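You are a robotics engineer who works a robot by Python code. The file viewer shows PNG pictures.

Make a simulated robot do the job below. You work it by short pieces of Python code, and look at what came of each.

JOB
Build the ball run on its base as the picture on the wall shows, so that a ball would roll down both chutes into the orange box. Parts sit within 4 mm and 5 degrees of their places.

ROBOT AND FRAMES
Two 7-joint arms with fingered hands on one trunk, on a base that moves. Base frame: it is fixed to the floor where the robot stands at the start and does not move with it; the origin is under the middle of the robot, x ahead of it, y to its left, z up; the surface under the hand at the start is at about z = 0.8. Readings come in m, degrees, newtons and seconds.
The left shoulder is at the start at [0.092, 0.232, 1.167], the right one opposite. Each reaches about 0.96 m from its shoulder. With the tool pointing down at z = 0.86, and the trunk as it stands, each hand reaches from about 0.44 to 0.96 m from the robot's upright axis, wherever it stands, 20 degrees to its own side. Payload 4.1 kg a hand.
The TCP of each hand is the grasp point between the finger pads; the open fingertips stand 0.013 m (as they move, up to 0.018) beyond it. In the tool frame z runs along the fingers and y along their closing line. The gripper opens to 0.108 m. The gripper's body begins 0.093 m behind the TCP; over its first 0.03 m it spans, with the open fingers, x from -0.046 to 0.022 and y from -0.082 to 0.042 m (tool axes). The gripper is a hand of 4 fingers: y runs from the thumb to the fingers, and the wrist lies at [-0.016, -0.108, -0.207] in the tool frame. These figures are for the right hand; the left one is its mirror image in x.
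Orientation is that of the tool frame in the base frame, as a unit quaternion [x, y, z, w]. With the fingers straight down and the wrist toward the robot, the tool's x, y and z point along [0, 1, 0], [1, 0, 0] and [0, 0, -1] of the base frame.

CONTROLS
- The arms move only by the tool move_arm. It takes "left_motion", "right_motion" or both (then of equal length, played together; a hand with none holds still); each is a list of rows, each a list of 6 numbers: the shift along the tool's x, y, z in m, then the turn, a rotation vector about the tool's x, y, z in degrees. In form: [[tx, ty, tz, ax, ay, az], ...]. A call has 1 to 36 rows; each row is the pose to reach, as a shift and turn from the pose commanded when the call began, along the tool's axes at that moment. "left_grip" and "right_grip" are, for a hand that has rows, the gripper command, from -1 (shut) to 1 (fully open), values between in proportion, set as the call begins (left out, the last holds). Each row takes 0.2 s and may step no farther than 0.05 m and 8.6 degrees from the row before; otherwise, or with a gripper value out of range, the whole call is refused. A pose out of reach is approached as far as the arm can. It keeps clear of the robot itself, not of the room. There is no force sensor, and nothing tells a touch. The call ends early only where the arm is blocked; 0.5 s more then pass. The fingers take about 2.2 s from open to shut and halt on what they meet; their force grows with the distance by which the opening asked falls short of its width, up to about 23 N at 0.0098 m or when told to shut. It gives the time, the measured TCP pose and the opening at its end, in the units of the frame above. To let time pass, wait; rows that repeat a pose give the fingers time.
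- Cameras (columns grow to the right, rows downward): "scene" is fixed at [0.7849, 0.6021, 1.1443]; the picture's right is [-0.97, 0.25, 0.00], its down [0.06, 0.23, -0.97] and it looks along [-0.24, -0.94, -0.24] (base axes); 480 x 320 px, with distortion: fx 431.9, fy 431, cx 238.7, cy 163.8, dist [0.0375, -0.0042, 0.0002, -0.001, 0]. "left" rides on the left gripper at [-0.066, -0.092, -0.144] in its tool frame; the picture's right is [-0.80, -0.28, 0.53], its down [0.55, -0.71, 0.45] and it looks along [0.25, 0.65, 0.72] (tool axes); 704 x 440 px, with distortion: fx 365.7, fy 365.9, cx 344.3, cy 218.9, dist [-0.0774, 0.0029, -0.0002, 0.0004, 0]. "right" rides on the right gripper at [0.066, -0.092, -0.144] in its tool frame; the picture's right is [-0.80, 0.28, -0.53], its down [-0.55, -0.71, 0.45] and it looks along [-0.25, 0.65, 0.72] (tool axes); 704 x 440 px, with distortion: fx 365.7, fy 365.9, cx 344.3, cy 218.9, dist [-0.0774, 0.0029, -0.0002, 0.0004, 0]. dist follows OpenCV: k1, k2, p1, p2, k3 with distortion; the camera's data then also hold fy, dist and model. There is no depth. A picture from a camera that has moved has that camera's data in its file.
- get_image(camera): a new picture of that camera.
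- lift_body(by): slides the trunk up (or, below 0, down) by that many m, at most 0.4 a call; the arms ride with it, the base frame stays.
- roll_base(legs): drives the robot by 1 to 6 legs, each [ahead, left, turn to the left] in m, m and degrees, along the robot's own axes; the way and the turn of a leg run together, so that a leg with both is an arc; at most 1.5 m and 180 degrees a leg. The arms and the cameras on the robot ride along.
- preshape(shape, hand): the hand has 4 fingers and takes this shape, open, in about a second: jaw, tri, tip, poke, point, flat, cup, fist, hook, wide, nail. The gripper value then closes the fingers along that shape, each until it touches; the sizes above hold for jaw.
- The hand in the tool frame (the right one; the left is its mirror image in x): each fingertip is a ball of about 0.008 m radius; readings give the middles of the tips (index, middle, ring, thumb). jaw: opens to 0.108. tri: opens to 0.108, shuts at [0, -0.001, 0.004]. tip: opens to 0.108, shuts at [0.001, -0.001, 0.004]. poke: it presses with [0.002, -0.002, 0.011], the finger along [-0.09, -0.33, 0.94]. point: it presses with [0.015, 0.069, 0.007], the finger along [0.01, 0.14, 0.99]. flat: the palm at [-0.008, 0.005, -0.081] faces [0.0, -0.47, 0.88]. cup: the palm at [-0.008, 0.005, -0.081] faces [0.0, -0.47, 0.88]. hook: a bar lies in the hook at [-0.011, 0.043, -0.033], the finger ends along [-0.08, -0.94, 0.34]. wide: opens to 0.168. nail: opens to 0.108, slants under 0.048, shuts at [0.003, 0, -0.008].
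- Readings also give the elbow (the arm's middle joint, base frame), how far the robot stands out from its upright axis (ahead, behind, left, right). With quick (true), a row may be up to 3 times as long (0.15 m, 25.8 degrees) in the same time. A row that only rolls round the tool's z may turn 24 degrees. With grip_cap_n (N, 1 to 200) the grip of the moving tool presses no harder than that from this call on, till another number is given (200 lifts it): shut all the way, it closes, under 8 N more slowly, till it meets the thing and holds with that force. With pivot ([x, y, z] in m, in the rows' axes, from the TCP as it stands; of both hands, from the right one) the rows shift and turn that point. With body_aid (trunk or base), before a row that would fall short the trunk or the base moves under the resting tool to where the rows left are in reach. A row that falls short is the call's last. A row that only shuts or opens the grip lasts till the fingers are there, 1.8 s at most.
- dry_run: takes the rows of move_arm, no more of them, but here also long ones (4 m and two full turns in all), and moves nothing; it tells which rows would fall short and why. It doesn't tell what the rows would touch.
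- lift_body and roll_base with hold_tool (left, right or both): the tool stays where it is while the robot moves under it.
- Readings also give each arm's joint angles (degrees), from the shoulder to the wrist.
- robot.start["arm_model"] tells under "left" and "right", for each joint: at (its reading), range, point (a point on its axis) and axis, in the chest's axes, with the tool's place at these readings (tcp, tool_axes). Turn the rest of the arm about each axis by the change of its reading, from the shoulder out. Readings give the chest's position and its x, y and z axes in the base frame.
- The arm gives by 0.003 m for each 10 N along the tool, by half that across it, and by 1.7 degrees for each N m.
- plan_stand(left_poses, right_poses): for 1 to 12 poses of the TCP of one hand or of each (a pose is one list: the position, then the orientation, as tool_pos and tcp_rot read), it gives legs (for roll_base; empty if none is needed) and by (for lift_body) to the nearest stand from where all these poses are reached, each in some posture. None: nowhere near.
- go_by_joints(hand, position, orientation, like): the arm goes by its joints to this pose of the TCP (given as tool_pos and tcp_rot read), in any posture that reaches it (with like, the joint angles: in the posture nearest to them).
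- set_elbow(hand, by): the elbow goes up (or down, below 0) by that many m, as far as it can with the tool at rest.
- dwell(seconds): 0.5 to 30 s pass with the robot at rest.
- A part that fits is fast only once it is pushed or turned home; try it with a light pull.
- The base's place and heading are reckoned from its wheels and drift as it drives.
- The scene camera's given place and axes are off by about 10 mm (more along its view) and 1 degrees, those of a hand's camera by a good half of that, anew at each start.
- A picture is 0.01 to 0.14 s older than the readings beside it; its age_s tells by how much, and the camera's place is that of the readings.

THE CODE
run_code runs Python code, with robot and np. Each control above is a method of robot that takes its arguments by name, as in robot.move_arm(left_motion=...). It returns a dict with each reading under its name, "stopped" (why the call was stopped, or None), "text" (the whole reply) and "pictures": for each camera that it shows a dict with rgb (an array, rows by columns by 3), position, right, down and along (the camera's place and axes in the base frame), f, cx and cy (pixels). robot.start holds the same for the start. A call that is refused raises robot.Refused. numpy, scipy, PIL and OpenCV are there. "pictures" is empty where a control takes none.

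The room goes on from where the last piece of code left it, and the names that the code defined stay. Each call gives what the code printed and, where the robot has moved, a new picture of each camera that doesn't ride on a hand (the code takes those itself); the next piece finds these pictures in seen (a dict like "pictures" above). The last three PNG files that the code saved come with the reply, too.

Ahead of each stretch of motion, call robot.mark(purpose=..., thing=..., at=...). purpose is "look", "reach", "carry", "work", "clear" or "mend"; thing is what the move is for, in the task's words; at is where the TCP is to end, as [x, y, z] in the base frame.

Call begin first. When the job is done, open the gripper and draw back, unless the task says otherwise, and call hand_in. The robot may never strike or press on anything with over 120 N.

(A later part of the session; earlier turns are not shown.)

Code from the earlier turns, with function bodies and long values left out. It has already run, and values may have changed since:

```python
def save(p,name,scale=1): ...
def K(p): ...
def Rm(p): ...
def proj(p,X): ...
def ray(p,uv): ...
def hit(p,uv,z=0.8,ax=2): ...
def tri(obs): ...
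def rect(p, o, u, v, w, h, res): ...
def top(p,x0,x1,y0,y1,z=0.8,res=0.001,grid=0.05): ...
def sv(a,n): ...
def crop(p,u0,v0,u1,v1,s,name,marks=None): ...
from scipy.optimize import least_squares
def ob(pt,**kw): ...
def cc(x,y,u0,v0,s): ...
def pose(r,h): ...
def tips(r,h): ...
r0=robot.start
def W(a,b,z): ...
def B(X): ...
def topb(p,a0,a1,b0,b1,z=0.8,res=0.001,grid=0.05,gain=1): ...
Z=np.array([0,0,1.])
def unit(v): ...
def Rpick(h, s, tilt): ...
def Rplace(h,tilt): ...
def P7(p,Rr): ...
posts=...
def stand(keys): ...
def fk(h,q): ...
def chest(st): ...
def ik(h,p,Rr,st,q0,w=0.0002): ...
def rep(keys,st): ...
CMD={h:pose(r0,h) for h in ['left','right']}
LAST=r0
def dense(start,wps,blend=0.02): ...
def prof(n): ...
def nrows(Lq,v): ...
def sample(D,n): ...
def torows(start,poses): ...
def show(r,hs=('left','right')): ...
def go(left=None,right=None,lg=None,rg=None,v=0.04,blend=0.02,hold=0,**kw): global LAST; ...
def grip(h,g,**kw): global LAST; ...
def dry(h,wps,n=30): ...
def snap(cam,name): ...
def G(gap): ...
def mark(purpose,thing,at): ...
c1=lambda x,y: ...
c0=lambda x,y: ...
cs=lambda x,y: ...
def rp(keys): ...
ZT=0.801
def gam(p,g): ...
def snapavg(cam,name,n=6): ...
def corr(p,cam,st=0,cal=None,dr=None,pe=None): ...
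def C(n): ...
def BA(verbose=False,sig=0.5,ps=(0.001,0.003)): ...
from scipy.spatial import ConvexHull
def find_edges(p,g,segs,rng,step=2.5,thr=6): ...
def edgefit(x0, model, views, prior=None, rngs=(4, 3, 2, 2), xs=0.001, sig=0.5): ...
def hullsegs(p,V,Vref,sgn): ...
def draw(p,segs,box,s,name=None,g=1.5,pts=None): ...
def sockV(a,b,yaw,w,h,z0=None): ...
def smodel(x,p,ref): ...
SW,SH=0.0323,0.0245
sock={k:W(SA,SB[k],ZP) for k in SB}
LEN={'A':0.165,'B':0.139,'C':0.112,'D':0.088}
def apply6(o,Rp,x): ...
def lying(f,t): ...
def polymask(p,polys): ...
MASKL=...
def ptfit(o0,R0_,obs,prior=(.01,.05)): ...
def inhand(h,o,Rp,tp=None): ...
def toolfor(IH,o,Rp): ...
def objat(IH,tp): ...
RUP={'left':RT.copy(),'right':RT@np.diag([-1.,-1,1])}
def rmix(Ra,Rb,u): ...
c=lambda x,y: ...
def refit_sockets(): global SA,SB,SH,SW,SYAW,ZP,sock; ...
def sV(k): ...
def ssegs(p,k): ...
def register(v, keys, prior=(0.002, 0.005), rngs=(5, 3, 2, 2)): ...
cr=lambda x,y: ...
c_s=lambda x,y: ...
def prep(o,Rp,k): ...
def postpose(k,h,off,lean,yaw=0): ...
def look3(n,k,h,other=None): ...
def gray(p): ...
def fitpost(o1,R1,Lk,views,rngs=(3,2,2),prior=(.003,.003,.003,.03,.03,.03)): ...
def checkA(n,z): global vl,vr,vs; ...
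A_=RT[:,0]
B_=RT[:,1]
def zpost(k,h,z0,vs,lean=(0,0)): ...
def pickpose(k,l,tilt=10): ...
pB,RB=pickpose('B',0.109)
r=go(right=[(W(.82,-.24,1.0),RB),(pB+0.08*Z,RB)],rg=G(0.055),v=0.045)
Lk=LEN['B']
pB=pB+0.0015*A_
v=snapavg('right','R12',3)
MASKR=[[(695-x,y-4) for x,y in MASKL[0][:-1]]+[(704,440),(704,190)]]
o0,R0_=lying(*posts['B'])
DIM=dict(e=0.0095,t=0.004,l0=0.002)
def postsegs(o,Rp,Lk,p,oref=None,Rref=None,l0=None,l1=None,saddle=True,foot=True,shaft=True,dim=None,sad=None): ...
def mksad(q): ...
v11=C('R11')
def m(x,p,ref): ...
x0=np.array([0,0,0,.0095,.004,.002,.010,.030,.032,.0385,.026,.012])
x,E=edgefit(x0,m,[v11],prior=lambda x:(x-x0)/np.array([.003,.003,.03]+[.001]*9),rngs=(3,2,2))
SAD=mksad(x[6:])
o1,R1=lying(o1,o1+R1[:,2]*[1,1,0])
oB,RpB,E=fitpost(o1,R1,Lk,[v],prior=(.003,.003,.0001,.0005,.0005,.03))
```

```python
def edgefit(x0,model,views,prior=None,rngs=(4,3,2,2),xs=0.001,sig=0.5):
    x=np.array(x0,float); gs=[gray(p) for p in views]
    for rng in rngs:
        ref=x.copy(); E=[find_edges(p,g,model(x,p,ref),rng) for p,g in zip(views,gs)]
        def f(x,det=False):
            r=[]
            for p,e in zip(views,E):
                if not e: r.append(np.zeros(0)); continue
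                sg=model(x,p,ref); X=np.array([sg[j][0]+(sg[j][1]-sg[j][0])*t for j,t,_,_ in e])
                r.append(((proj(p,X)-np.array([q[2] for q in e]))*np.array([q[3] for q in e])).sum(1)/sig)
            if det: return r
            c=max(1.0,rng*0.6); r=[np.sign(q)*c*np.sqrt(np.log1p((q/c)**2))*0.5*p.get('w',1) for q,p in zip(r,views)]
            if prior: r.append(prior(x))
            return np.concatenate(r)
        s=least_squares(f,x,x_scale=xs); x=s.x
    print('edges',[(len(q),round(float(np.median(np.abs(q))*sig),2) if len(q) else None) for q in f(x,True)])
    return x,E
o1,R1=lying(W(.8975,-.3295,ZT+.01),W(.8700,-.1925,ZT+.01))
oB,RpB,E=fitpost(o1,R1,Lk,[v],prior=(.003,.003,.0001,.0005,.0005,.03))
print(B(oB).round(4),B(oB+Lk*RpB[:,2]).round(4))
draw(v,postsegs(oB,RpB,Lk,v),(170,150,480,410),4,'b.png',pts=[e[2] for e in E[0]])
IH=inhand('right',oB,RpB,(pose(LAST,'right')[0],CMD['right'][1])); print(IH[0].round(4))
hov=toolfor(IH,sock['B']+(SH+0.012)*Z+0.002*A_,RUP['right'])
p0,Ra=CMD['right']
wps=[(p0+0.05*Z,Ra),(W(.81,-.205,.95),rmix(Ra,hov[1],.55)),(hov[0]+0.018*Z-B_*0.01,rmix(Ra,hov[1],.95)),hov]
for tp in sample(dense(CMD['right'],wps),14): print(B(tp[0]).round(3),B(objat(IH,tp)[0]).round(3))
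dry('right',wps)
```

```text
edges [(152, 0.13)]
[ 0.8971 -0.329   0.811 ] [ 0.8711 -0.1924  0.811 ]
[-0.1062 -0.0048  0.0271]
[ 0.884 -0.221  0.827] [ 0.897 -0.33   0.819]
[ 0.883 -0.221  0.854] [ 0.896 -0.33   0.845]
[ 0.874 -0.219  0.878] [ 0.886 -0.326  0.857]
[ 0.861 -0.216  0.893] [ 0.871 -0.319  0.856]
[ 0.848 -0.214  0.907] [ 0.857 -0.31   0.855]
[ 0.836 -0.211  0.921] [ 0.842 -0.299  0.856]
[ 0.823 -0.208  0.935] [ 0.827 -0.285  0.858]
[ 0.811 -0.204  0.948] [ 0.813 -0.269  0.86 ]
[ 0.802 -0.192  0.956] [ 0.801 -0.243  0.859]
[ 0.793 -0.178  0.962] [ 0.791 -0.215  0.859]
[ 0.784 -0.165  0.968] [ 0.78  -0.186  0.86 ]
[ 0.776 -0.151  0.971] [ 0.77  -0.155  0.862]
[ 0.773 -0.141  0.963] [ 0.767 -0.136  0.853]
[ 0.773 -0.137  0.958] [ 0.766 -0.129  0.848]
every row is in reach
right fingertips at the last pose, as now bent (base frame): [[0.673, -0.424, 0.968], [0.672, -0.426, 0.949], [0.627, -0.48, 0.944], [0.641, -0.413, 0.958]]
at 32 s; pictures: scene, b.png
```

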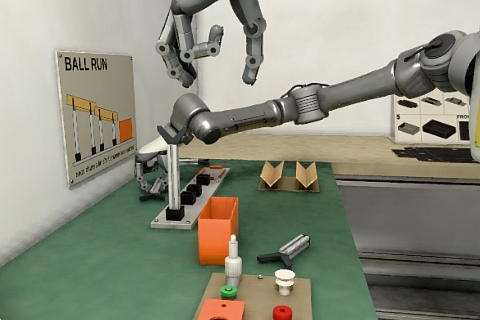

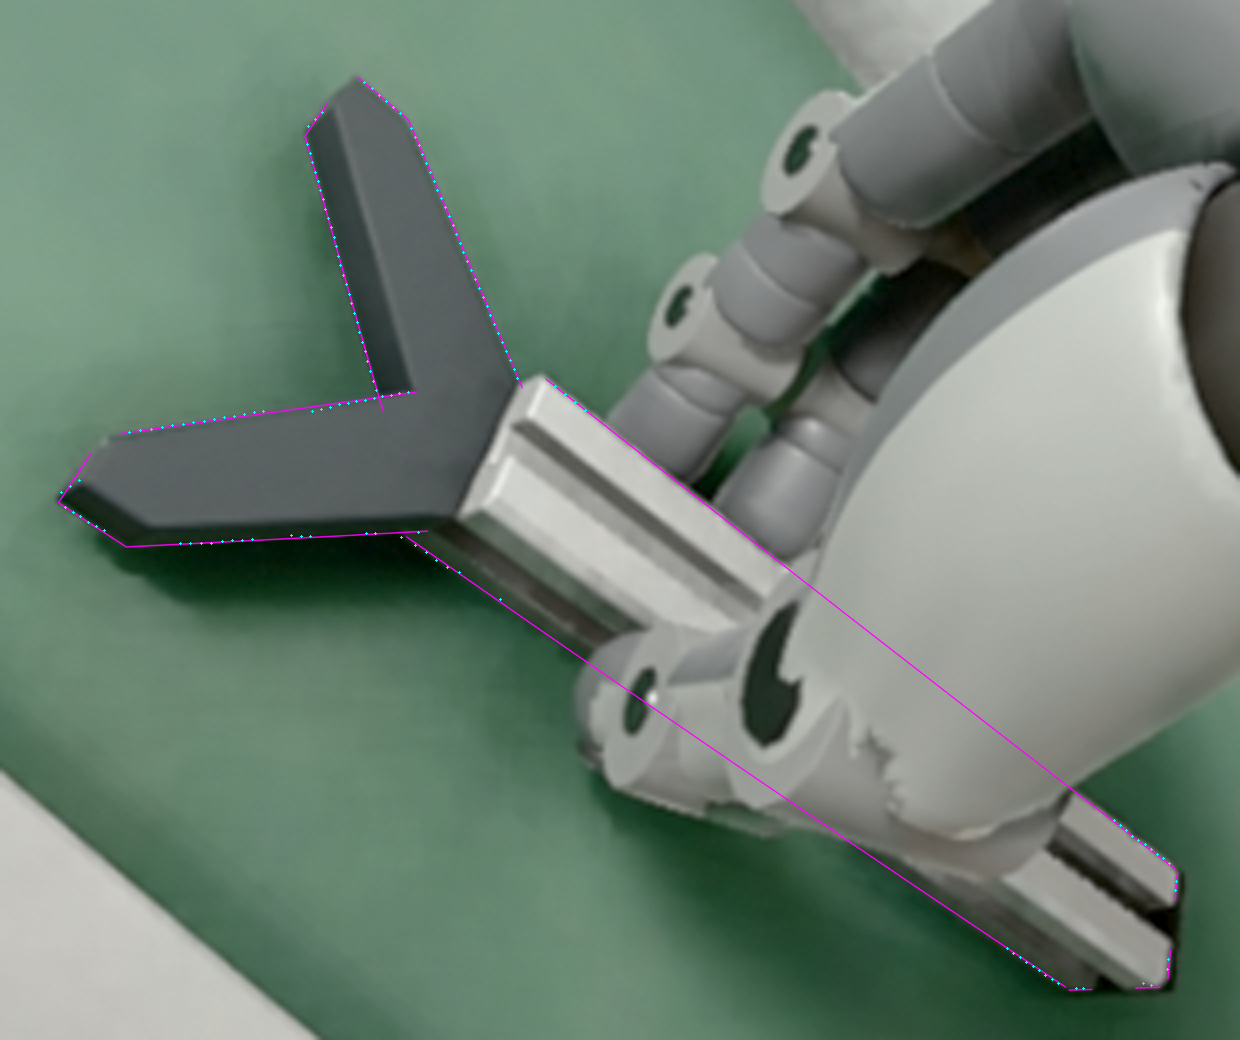

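```python
hov=toolfor(IH,sock['B']+(SH+0.006)*Z+0.0015*A_,RUP['right'])
wps=[(p0+0.055*Z,Ra),(W(.81,-.205,.96),rmix(Ra,hov[1],.55)),(hov[0]+0.028*Z-B_*0.008,rmix(Ra,hov[1],.97)),hov]
mark('carry','second post',hov[0]-(SH+0.006)*Z)
r=go(right=wps,v=0.033,hold=1); print(r['right_fingertips'])
vr=snapavg('right','R13',3); vs=snapavg('scene','S13',3); vl=snapavg('left','L13',3)
oP,RP=objat(IH,(pose(r,'right')[0],CMD['right'][1]))
draw(vr,postsegs(oP,RP,Lk,vr)+ssegs(vr,'B')+ssegs(vr,'A'),(0,0,704,440),2,'a.png',g=1.2)
draw(vl,postsegs(oP,RP,Lk,vl)+sum([ssegs(vl,k) for k in 'ABCD'],[]),(0,0,704,440),2,'b.png',g=1.2)
draw(vs,postsegs(oP,RP,Lk,vs)+ssegs(vs,'B'),(140,110,260,230),8,'c.png',g=1.2)
```

```text
t 37.0 stopped: None
right at [ 0.772  -0.1372  0.9539] err mm [-0.6  0.1  2.4] deg [-0.15  0.11  0.05] gap 0.0086 q [6.1, 60.2, 1.2, 102.9, 101.2, -27.8, 46.3] elb [ 0.34 -0.48  0.96]
[[0.0132, 0.0094, 0.0043], [-0.0087, 0.012, 0.0038], [-0.0271, -0.0038, -0.071], [-0.0013, -0.0188, 0.003]]
at 37 s; pictures: scene, a.png, b.png, c.png
```

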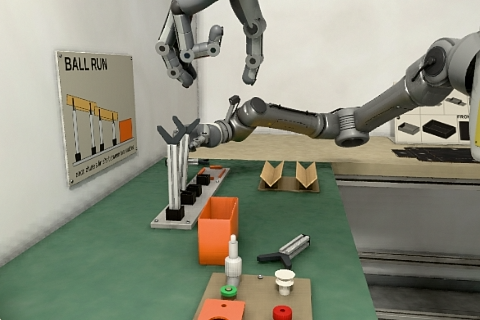

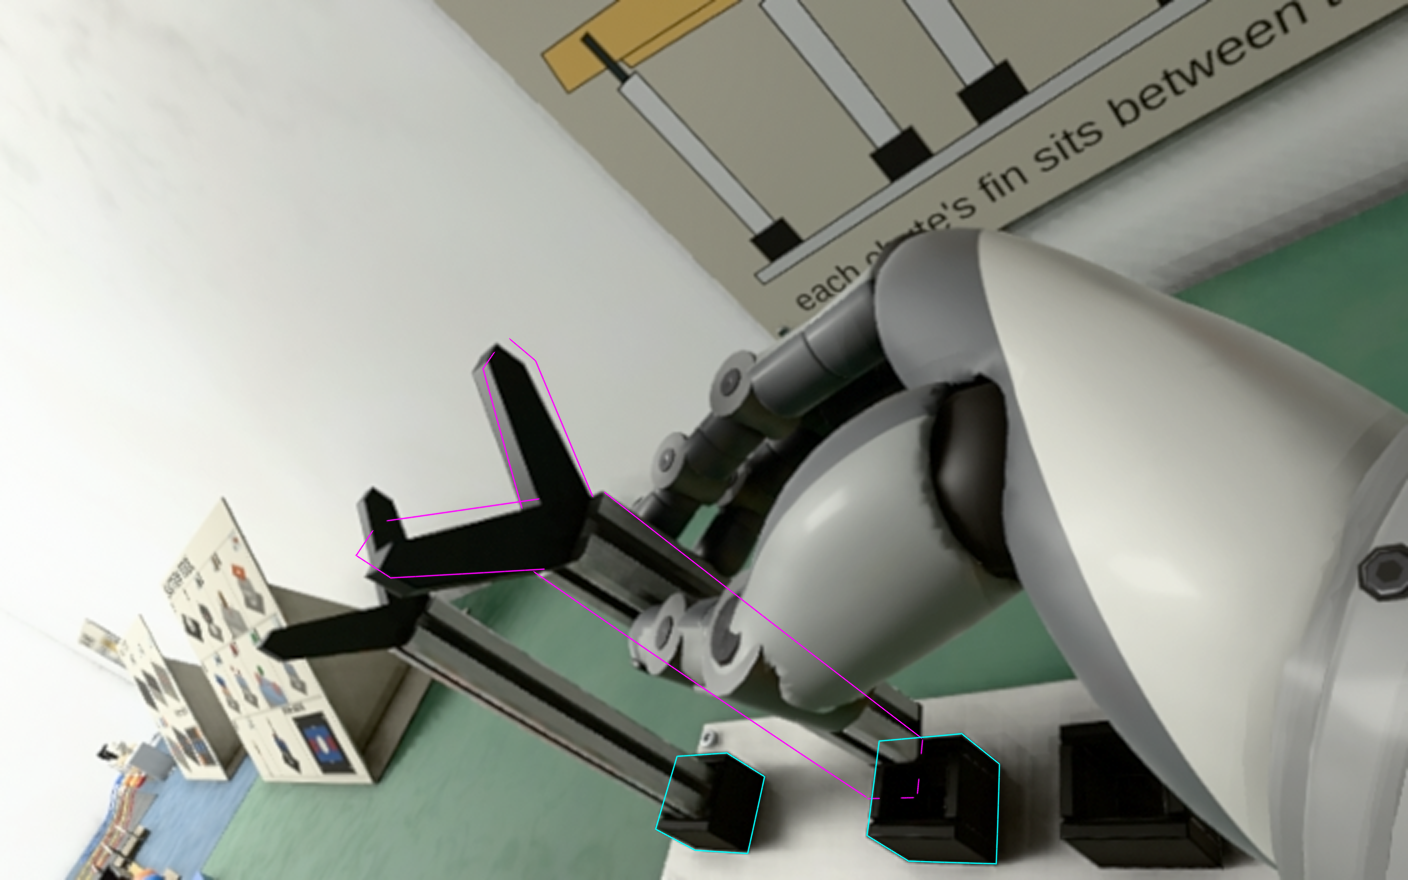

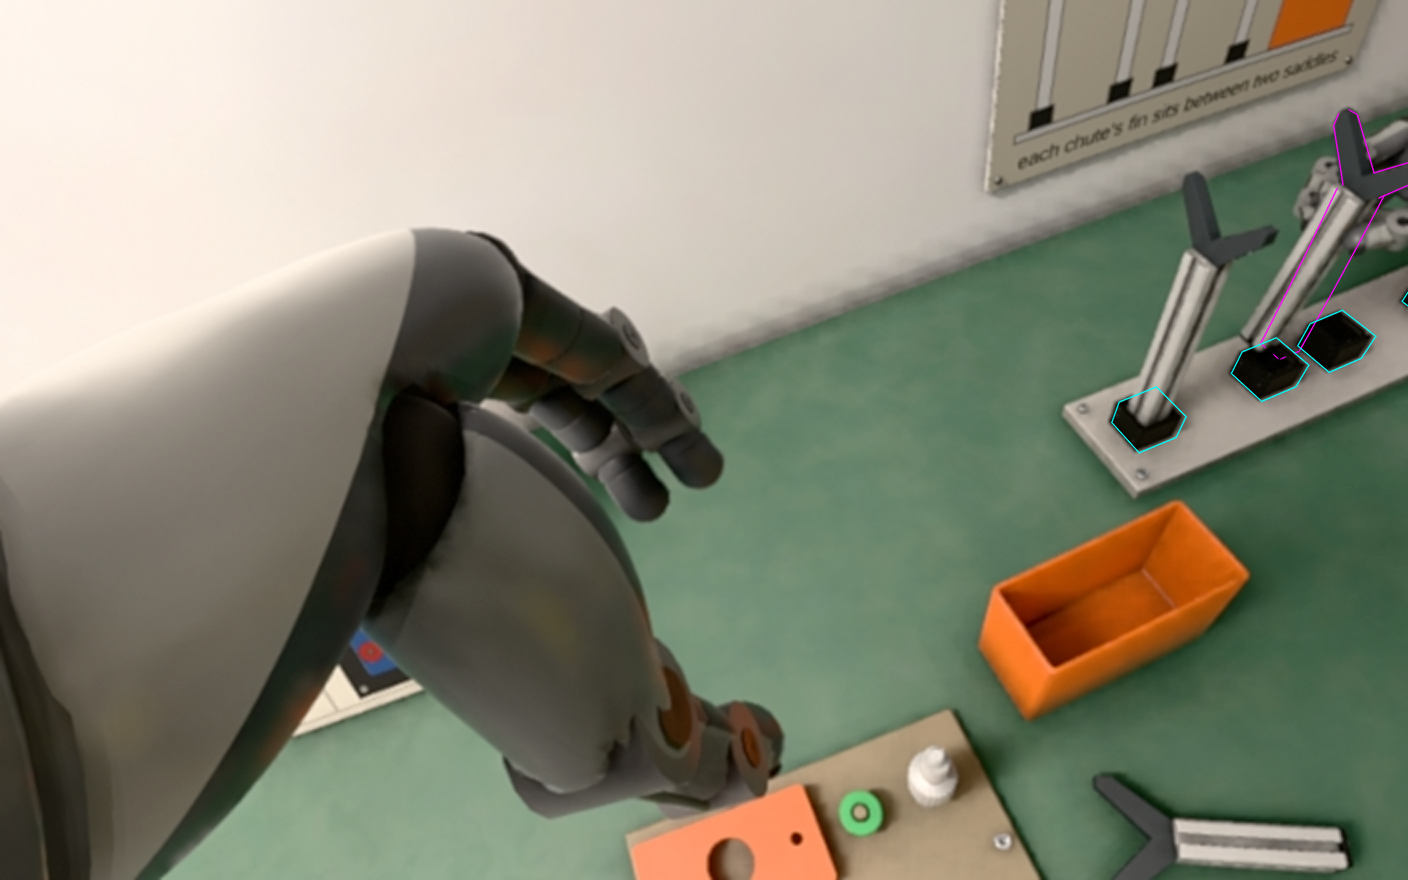

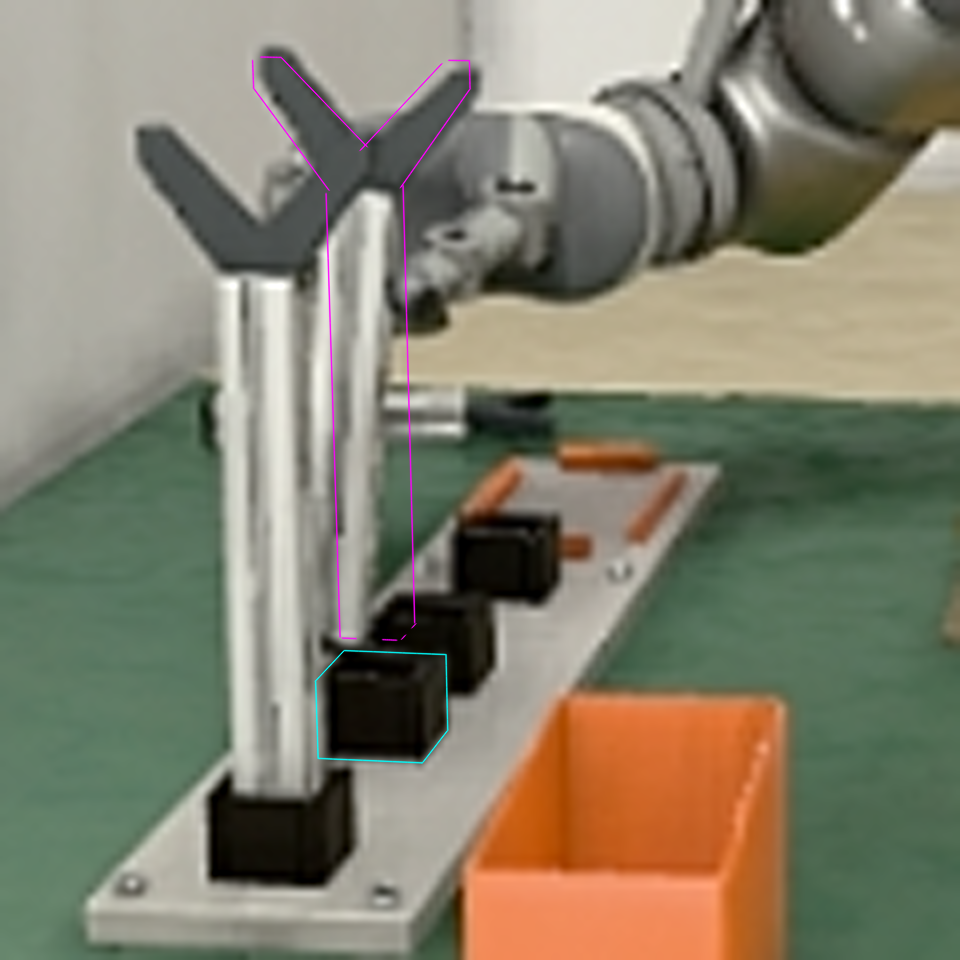

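```python
vr=C('R13'); vr['mask']=polymask(vr,[[(425,330),(465,340),(465,385),(430,388)],[(300,350),(356,380),(356,412),(325,408)],[(545,340),(704,340),(704,440),(635,440),(590,400)]])
vr=register(vr,'ABC',prior=(.003,.005),rngs=(5,3,2,2))
vl=C('L13'); vl['mask']=polymask(vl,[[(566,205),(578,170),(596,175),(585,212)],[(618,168),(630,150),(648,155),(638,177)]]); vl=register(vl,'ABC',prior=(.002,.005),rngs=(4,3,2,2))
vs=C('S13')
MR=[[(314,312),(335,294),(362,298),(380,262),(480,180),(704,190),(704,440),(640,440),(505,295),(437,345),(425,362),(395,362),(316,340)],[(175,240),(205,240),(205,270),(185,285)],[(180,292),(240,296),(200,330)]]
vr['mask']=polymask(vr,MR); vl.pop('mask')
vs['mask']=polymask(vs,[[(140,110),(168,120),(187,120),(187,131),(181,140),(181,230),(140,230)]])
o1,R1=ptfit(*postpose('B','right',(12,0,32),(-5,0)),[(vr,(-0.0315,.004,Lk+.038),(248.3,171.7)),(vr,(0.0315,-.004,Lk+.038),(182.5,287.5)),(vr,(0,.004,Lk+.012),(269.5,251.5)),(vr,(-0.0092,.0092,0.0035),(459.5,352)),(vl,(-0.0315,0,Lk+.038),(672.5,53.8)),(vl,(-0.0092,-.0092,0.0),(620,168)),(vs,(-0.0315,0,Lk+.038),cc(262,46,140,110,8)),(vs,(0.0315,0,Lk+.038),cc(482,70,140,110,8))],prior=(.02,.2))
prep(o1,R1,'B')
o3,R3,E=fitpost(o1,R1,Lk,[vr,vl,vs],rngs=(3,2,2)); prep(o3,R3,'B')
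draw(vr,postsegs(o3,R3,Lk,vr)+ssegs(vr,'B')+ssegs(vr,'A')+ssegs(vr,'C'),(170,160,620,440),3,'a.png',g=1.6,pts=[e[2] for e in E[0]])
a=draw(vl,postsegs(o3,R3,Lk,vl)+sum([ssegs(vl,k) for k in 'ABCD'],[]),(590,45,704,205),6,g=1.2,pts=[e[2] for e in E[1]])
b=draw(vs,postsegs(o3,R3,Lk,vs)+ssegs(vs,'B'),(150,100,220,220),8,g=1.2,pts=[e[2] for e in E[2]])
sv(np.hstack([a,b]),'b.png')
```

```text
edges [(175, 0.35)]
register [-0.7  0.6 -0.4] [-0.05  0.05 -0.21]
edges [(102, 0.14)]
register [0.2 0.5 0. ] [ 0.07 -0.04  0.03]
pt res [ 0.2 -0.3 -0.4  0.3  0.4 -0.2 -0.8 -0.4 -0.3  1.1  1.4 -0.4  0.3  0.7
 -0.7  0.3]
foot-socket mm [12.8  1.7 32.9] lean a,b deg [-4.74 -0.69] yaw 2.04
edges [(188, 0.19), (105, 0.41), (32, 0.56)]
foot-socket mm [14.7  5.  32.8] lean a,b deg [-5.32 -1.61] yaw 1.48
at 37 s; pictures: a.png, b.png
```

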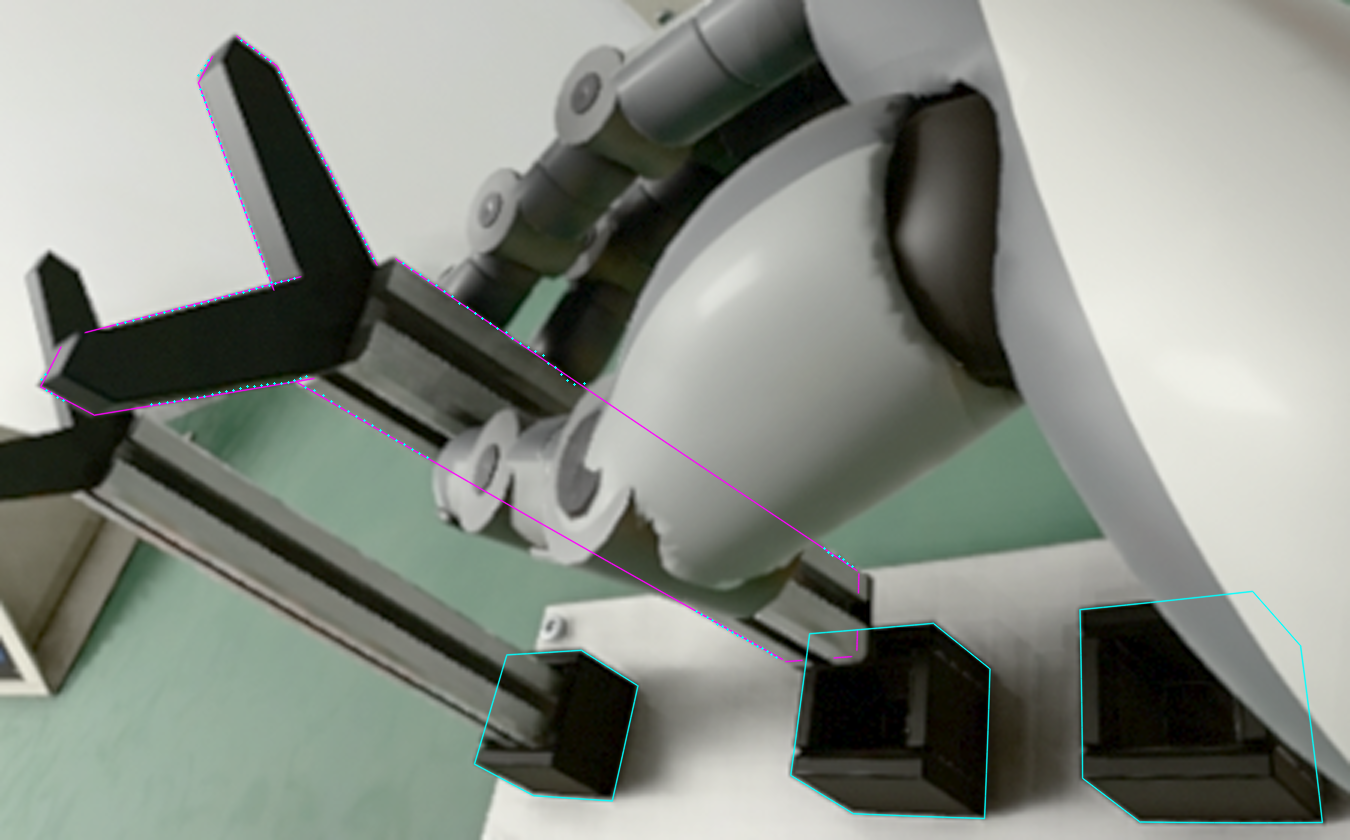

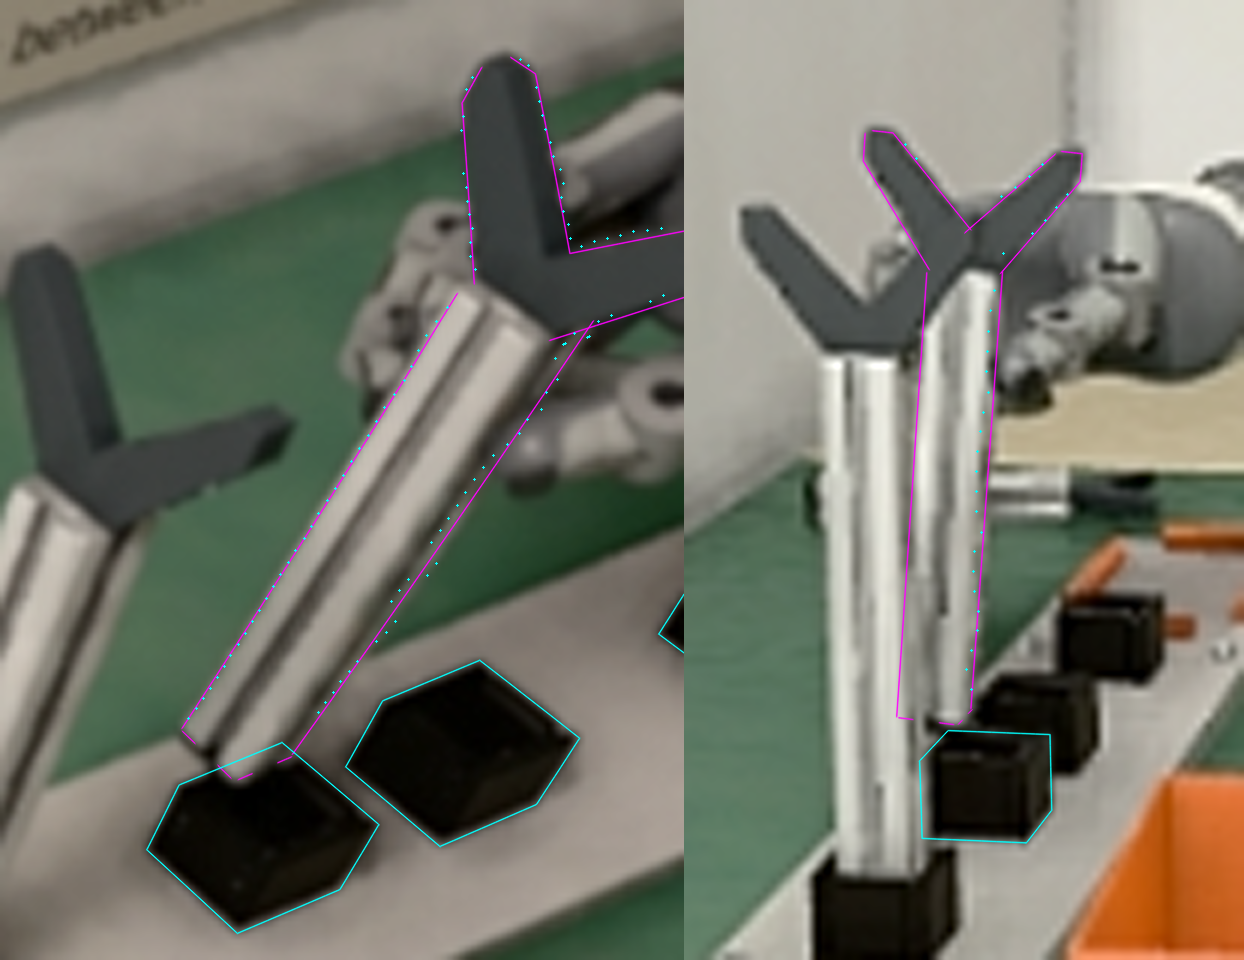

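```python
IH=inhand('right',*postpose('B','right',(13.6,2.8,32.8),(-5.0,-1.1),1.3))
tp=toolfor(IH,sock['B']+(SH+0.003)*Z,RUP['right'])
r=go(right=[tp],v=0.007,hold=1); print(r['right_fingertips'])
def checkB(n,z,fit=True):
    global vr,vs,vl
    vr=snapavg('right','R'+n,3); vs=snapavg('scene','S'+n,3); vl=snapavg('left','L'+n,3)
    oP,RP=postpose('B','right',(0,0,z),(0,0))
    def shadow(p,k,o,Rp):
        V=np.array([o+Rp@np.array([i*.012,j*.012,l]) for i in(-1,1) for j in(-1,1) for l in(0.022-min(z,22)*1e-3,.08)]); uv=proj(p,V); return uv[ConvexHull(uv).vertices]
    for nm in('vr','vl'):
        v=globals()[nm]; v['mask']=polymask(v,[shadow(v,'B',oP,RP),shadow(v,'A',sock['A']+0.024*Z,RUP['left'])]+([[(540,330),(704,340),(704,440),(635,440),(590,400)]] if nm=='vr' else []))
        v=register(v,'ABC',prior=(.003,.005),rngs=(5,3,2,2)); v.pop('mask'); globals()[nm]=v
    vr['mask']=polymask(vr,MR); vs['mask']=polymask(vs,[[(140,110),(168,120),(187,120),(187,131),(181,140),(181,230),(140,230)]])
    o3,R3,E=fitpost(oP,RP,Lk,[vr,vl,vs],rngs=(5,4,3,2)); prep(o3,R3,'B')
    draw(vr,postsegs(o3,R3,Lk,vr)+ssegs(vr,'B')+ssegs(vr,'A')+ssegs(vr,'C'),(170,160,620,440),3,'a.png',g=1.6,pts=[e[2] for e in E[0]])
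    a=draw(vl,postsegs(o3,R3,Lk,vl)+sum([ssegs(vl,k) for k in 'ABCD'],[]),(590,45,704,205),6,g=1.2,pts=[e[2] for e in E[1]])
    b=draw(vs,postsegs(o3,R3,Lk,vs)+ssegs(vs,'B'),(150,100,220,220),8,g=1.2,pts=[e[2] for e in E[2]])
    sv(np.hstack([a,b]),'b.png')
    return o3,R3
o3,R3=checkB('14',27.5)
```

```text
t 39.1 stopped: None
right at [ 0.7677 -0.1391  0.9476] err mm [-0.4 -1.2  1.1] deg [-0.17 -0.15  0.19] gap 0.0089 q [5.4, 64.0, -2.5, 105.2, 96.1, -25.4, 57.1] elb [ 0.34 -0.49  0.98]
[[0.0107, 0.0095, 0.0053], [-0.0104, 0.0116, 0.0039], [-0.0271, -0.0038, -0.071], [-0.0015, -0.0197, 0.0029]]
edges [(148, 0.36)]
register [-0.3  1.3 -0.3] [ 0.01  0.02 -0.2 ]
edges [(81, 0.11)]
register [0.4 0.8 0. ] [ 0.05 -0.03  0.02]
edges [(173, 0.16), (92, 0.25), (35, 0.34)]
foot-socket mm [-1.8 -2.2 28. ] lean a,b deg [1.12 1.93] yaw -2.47
at 39 s; pictures: scene, a.png, b.png
```

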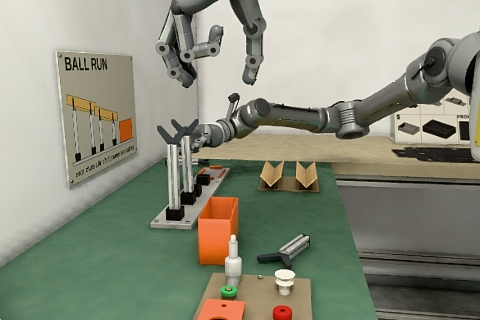

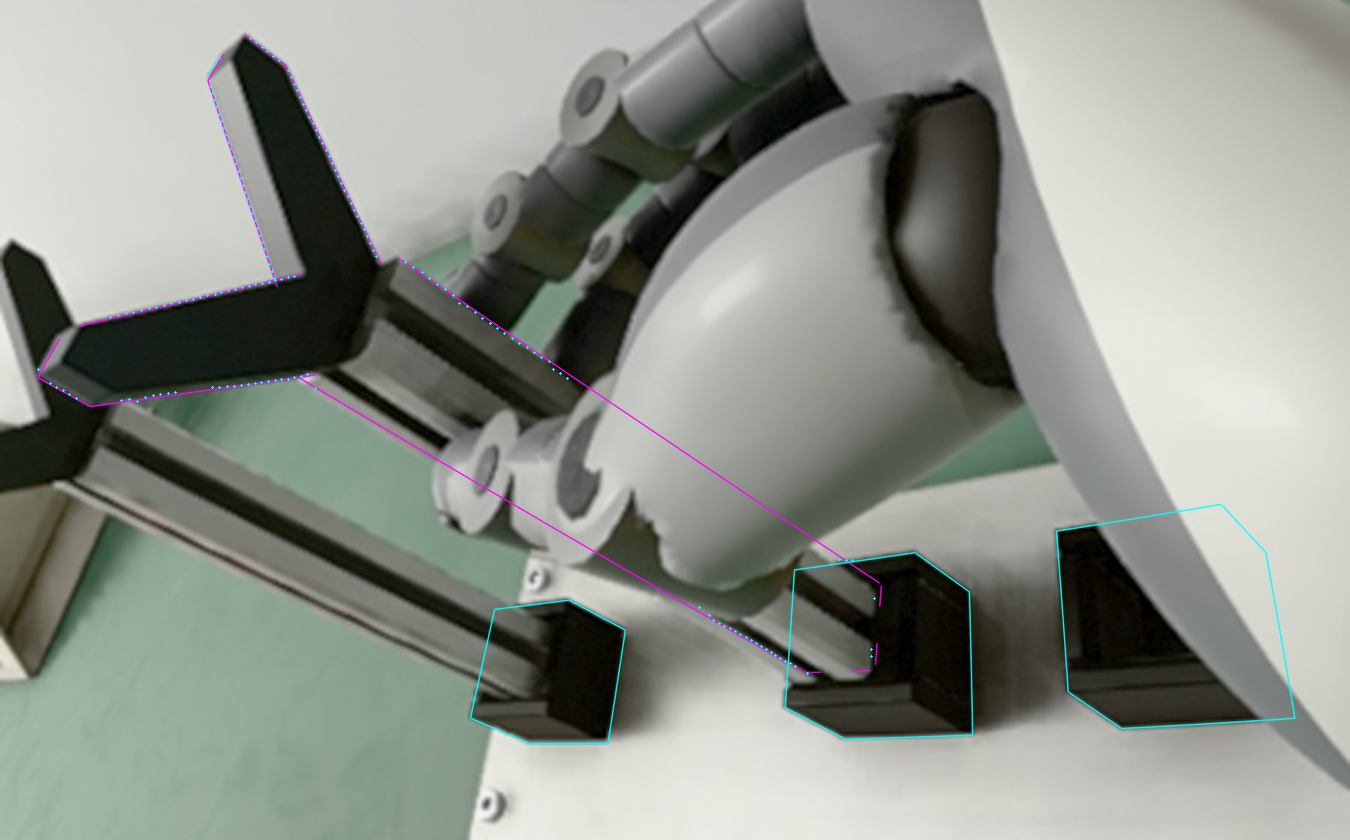

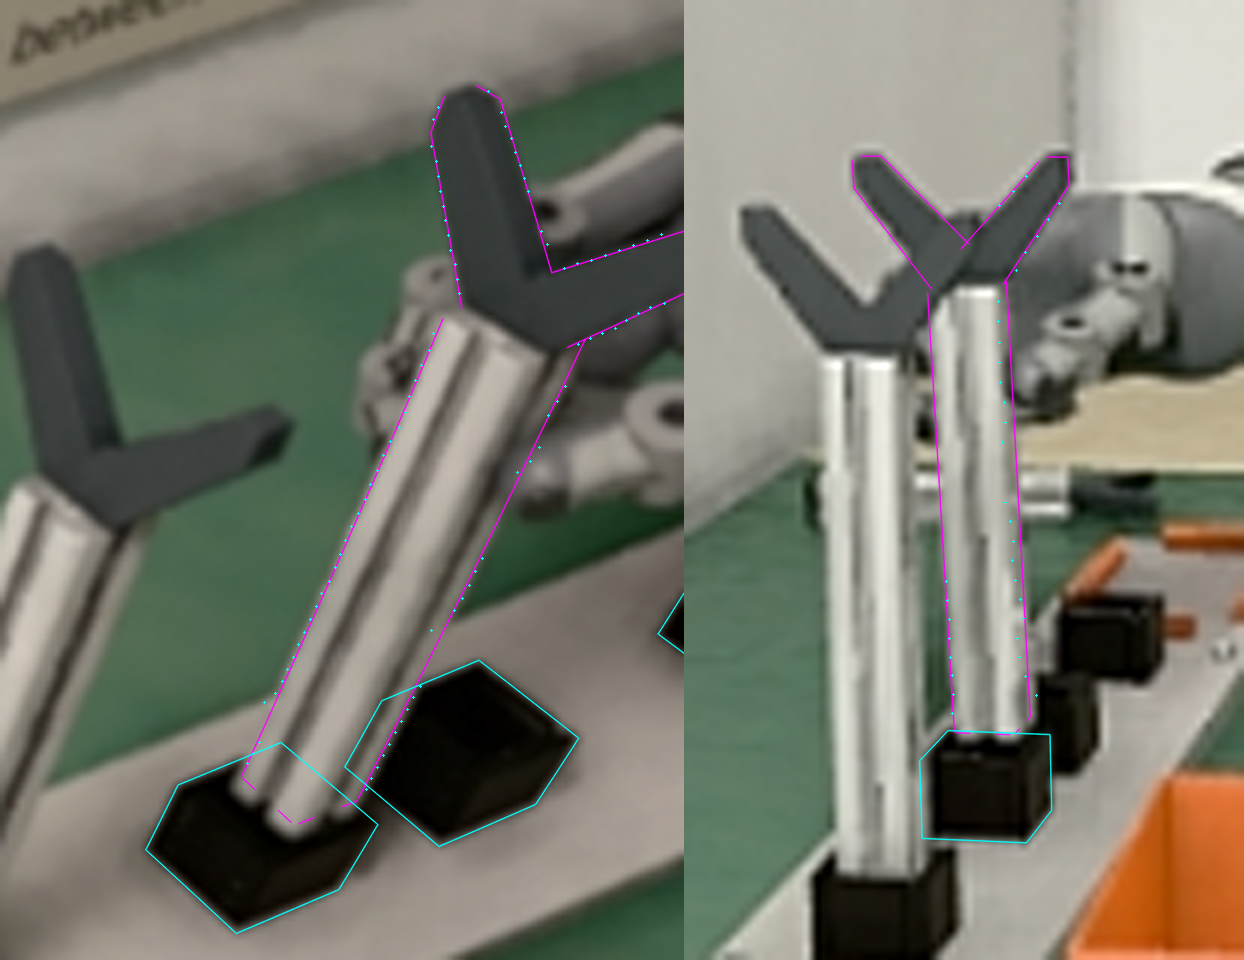

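```python
c_r=lambda x,y:cc(x,y,170,160,3); c_l=lambda x,y:cc(x,y,590,45,6)
print(tri([(vr,c_r(869,678)),(vl,c_l(358,808))])[0].__class__)
for a_,b_ in(((869,678),(358,808)),((808,683),(290,838))):
    X,e=tri([(vr,c_r(*a_)),(vl,c_l(*b_))]); print((B(X-sock['B'])*1e3).round(1),e)
vrf=dict(vr); vrf['kw']=dict(saddle=False,l1=0.05); vlf=dict(vl); vlf['kw']=dict(saddle=False,l1=0.05); vsf=dict(vs); vsf['kw']=dict(saddle=False,l1=0.05)
o4,R4,E=fitpost(*postpose('B','right',(-2.5,0.3,26.5),(1.2,0.7),-1),Lk,[vrf,vlf,vsf],rngs=(2,2,2),prior=(.003,.003,.002,.01,.01,.02)); prep(o4,R4,'B')
a=draw(vr,postsegs(o4,R4,Lk,vr)+ssegs(vr,'B'),(415,330,505,415),9,g=2,pts=[e[2] for e in E[0]])
b=draw(vl,postsegs(o4,R4,Lk,vl)+ssegs(vl,'B'),(610,155,661,206),15,g=2,pts=[e[2] for e in E[1]])
sv(np.hstack([a,b]),'a.png')
print(B(o3+Lk*R3[:,2]-sock['B']).round(4))
```

```text
<class 'numpy.ndarray'>
[-13.2  -9.5  31. ] [array([0.1, 0.2]), array([-0.1, -0.1])]
[-12.    8.2  27.5] [array([-0. , -0.2]), array([0.1, 0.1])]
edges [(28, 0.39), (16, 0.34), (13, 0.38)]
foot-socket mm [-3.4 -0.  26.8] lean a,b deg [0.95 0.9 ] yaw -0.62
[0.0009 0.0025 0.1669]
at 39 s; pictures: a.png
```

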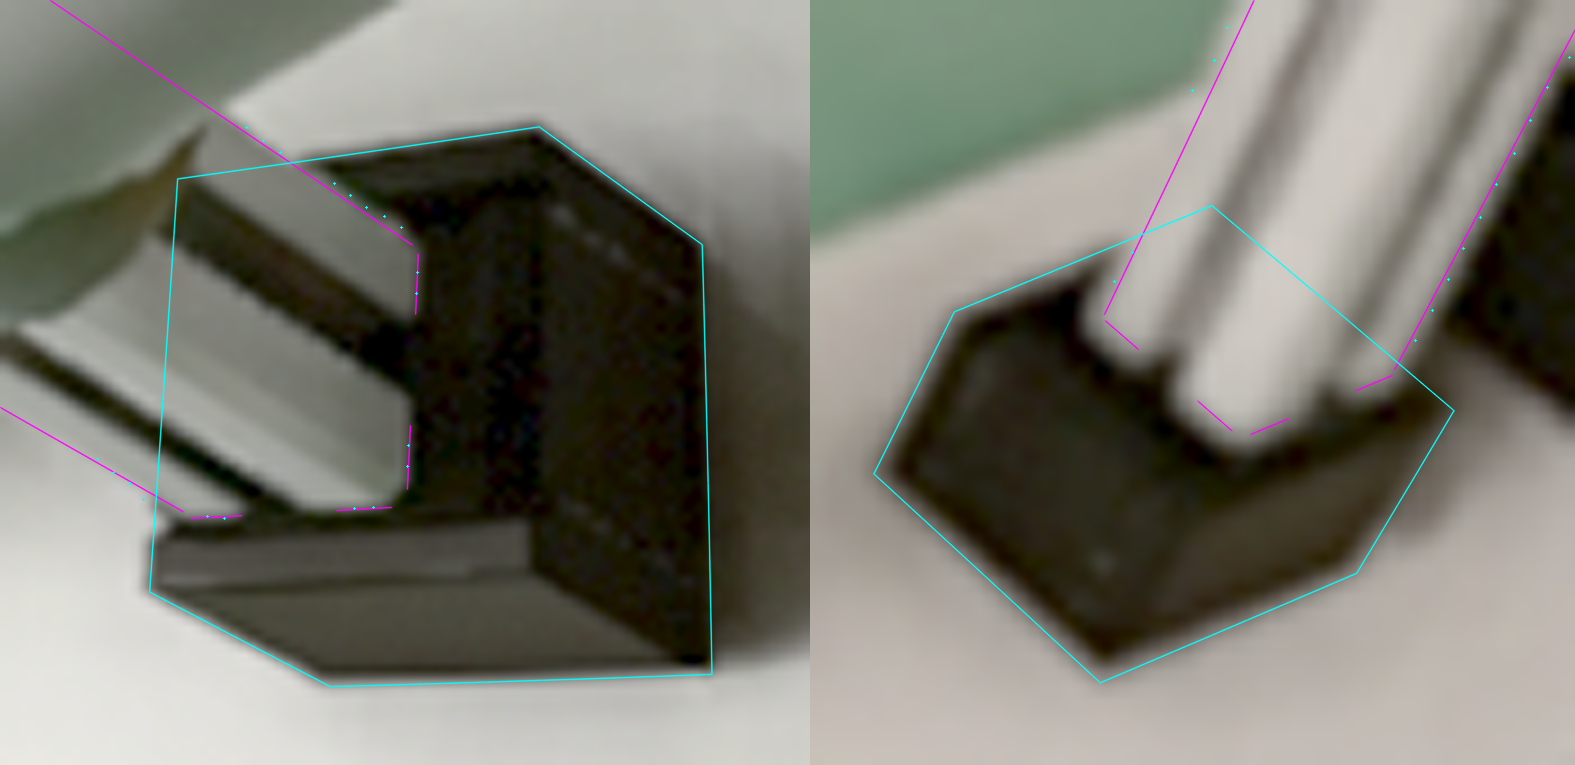

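```python
p0,Ra=CMD['right']; p1=p0+0.0027*A_-0.0002*B_
r=go(right=[(p1,Ra),(p1-0.011*Z,Ra)],v=0.003,blend=0); print(r['right_fingertips'])
o3,R3=checkB('15',16.5)
```

```text
t 40.8 stopped: None
right at [ 0.7701 -0.1391  0.9437] err mm [-0.7 -1.   8.2] deg [0.38 0.05 0.05] gap 0.0087 q [5.8, 63.0, -2.2, 103.9, 97.4, -26.1, 55.2] elb [ 0.34 -0.48  0.97]
[[0.0143, 0.0092, 0.0046], [-0.0104, 0.0116, 0.0039], [-0.0271, -0.0038, -0.071], [-0.0015, -0.0197, 0.0029]]
edges [(152, 0.35)]
register [-0.8  0.2 -0.1] [-0.01  0.04 -0.2 ]
edges [(81, 0.12)]
register [0.3 0.5 0.1] [ 0.03 -0.03  0.  ]
edges [(88, 0.75), (75, 0.7), (38, 0.66)]
foot-socket mm [-1.7 -6.2 14.8] lean a,b deg [0.19 1.29] yaw 0.96
at 41 s; pictures: scene, a.png, b.png
```

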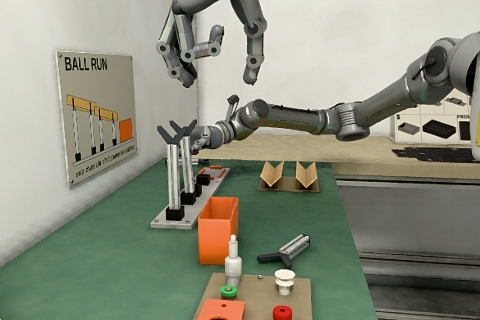

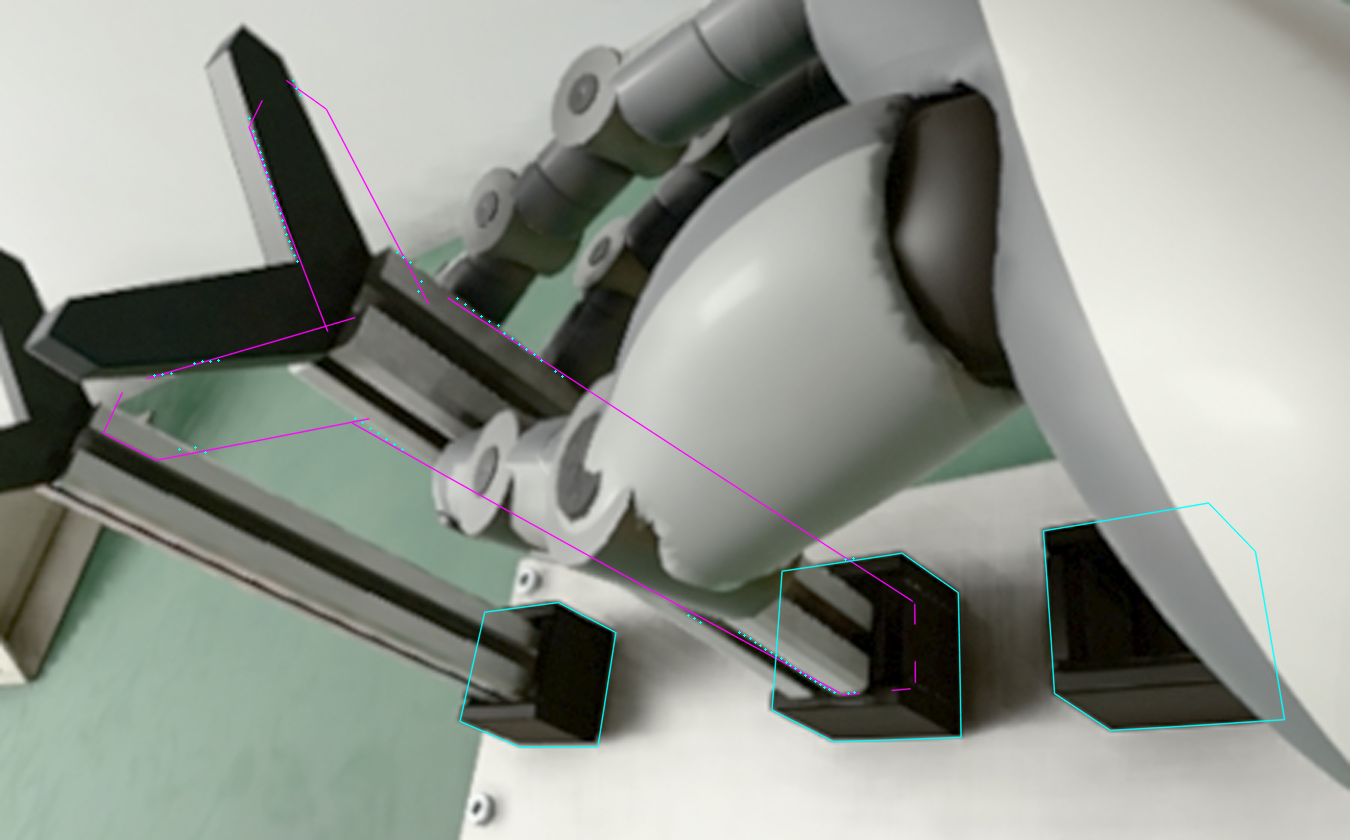

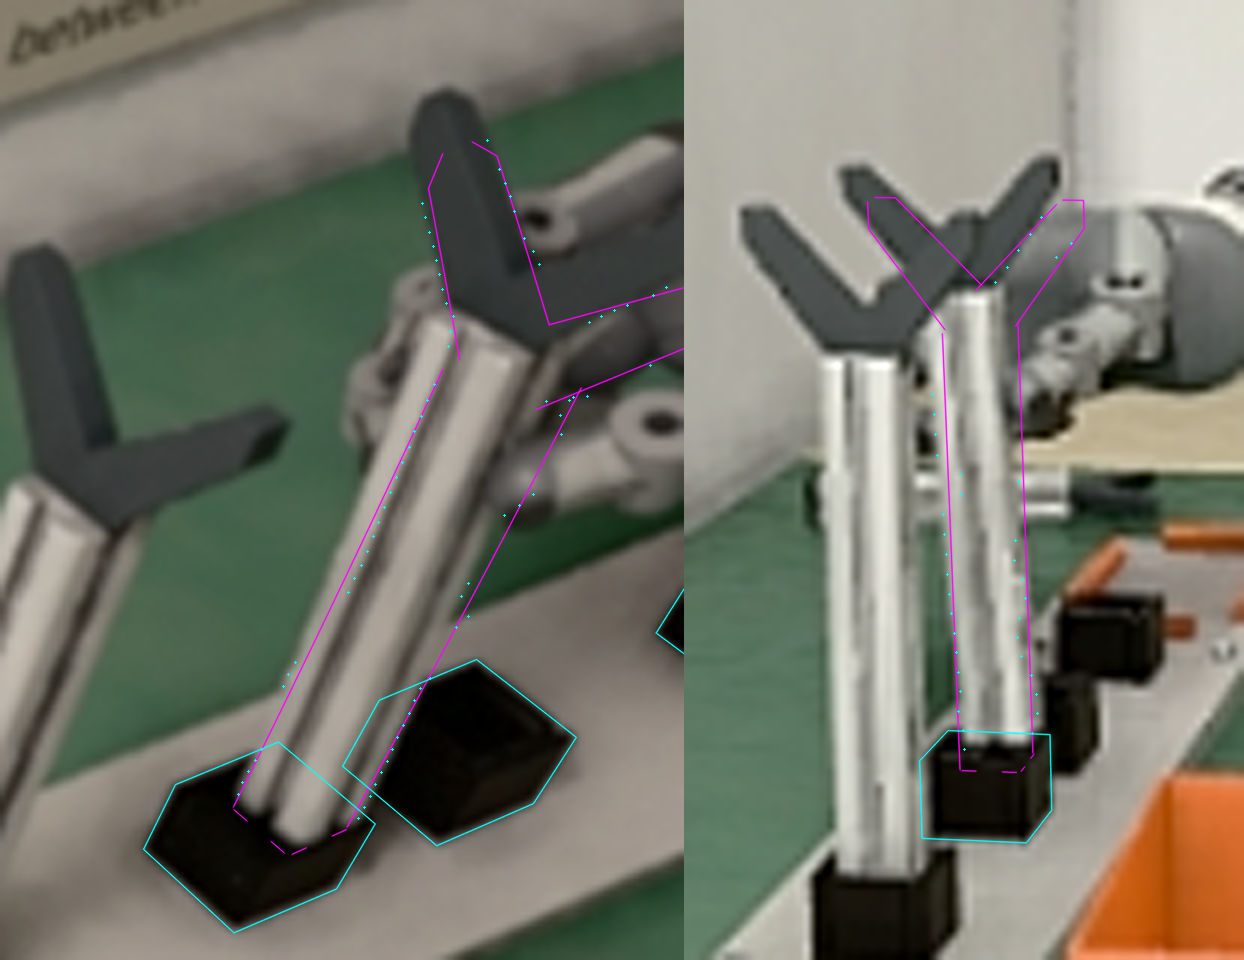

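```python
mark('mend','second post',CMD['right'][0]+0.010*Z)
p0,Ra=CMD['right']
r=go(right=[(p0+0.0105*Z,Ra)],v=0.005,hold=3,rg=-1,grip_cap_n=10); print(r['right_fingertips'])
o3,R3=checkB('16',27)
```

```text
t 42.9 stopped: None
right at [ 0.7696 -0.1375  0.9472] err mm [-1.3  0.7  1.2] deg [ 0.07 -0.12  0.09] gap 0.0117 q [5.8, 63.7, -2.5, 104.8, 96.3, -25.6, 56.8] elb [ 0.35 -0.48  0.98]
[[0.0102, 0.0101, 0.0038], [-0.0105, 0.0115, 0.0038], [-0.0271, -0.0038, -0.071], [-0.0011, -0.0201, 0.0041]]
edges [(152, 0.36)]
register [-0.2  0.8 -0. ] [-0.    0.02 -0.2 ]
edges [(81, 0.11)]
register [0.2 0.5 0.1] [ 0.02 -0.02  0.  ]
edges [(187, 0.14), (98, 0.3), (30, 0.32)]
foot-socket mm [-1.7 -1.3 28.4] lean a,b deg [2.  1.5] yaw -2.54
at 43 s; pictures: scene, a.png, b.png
```

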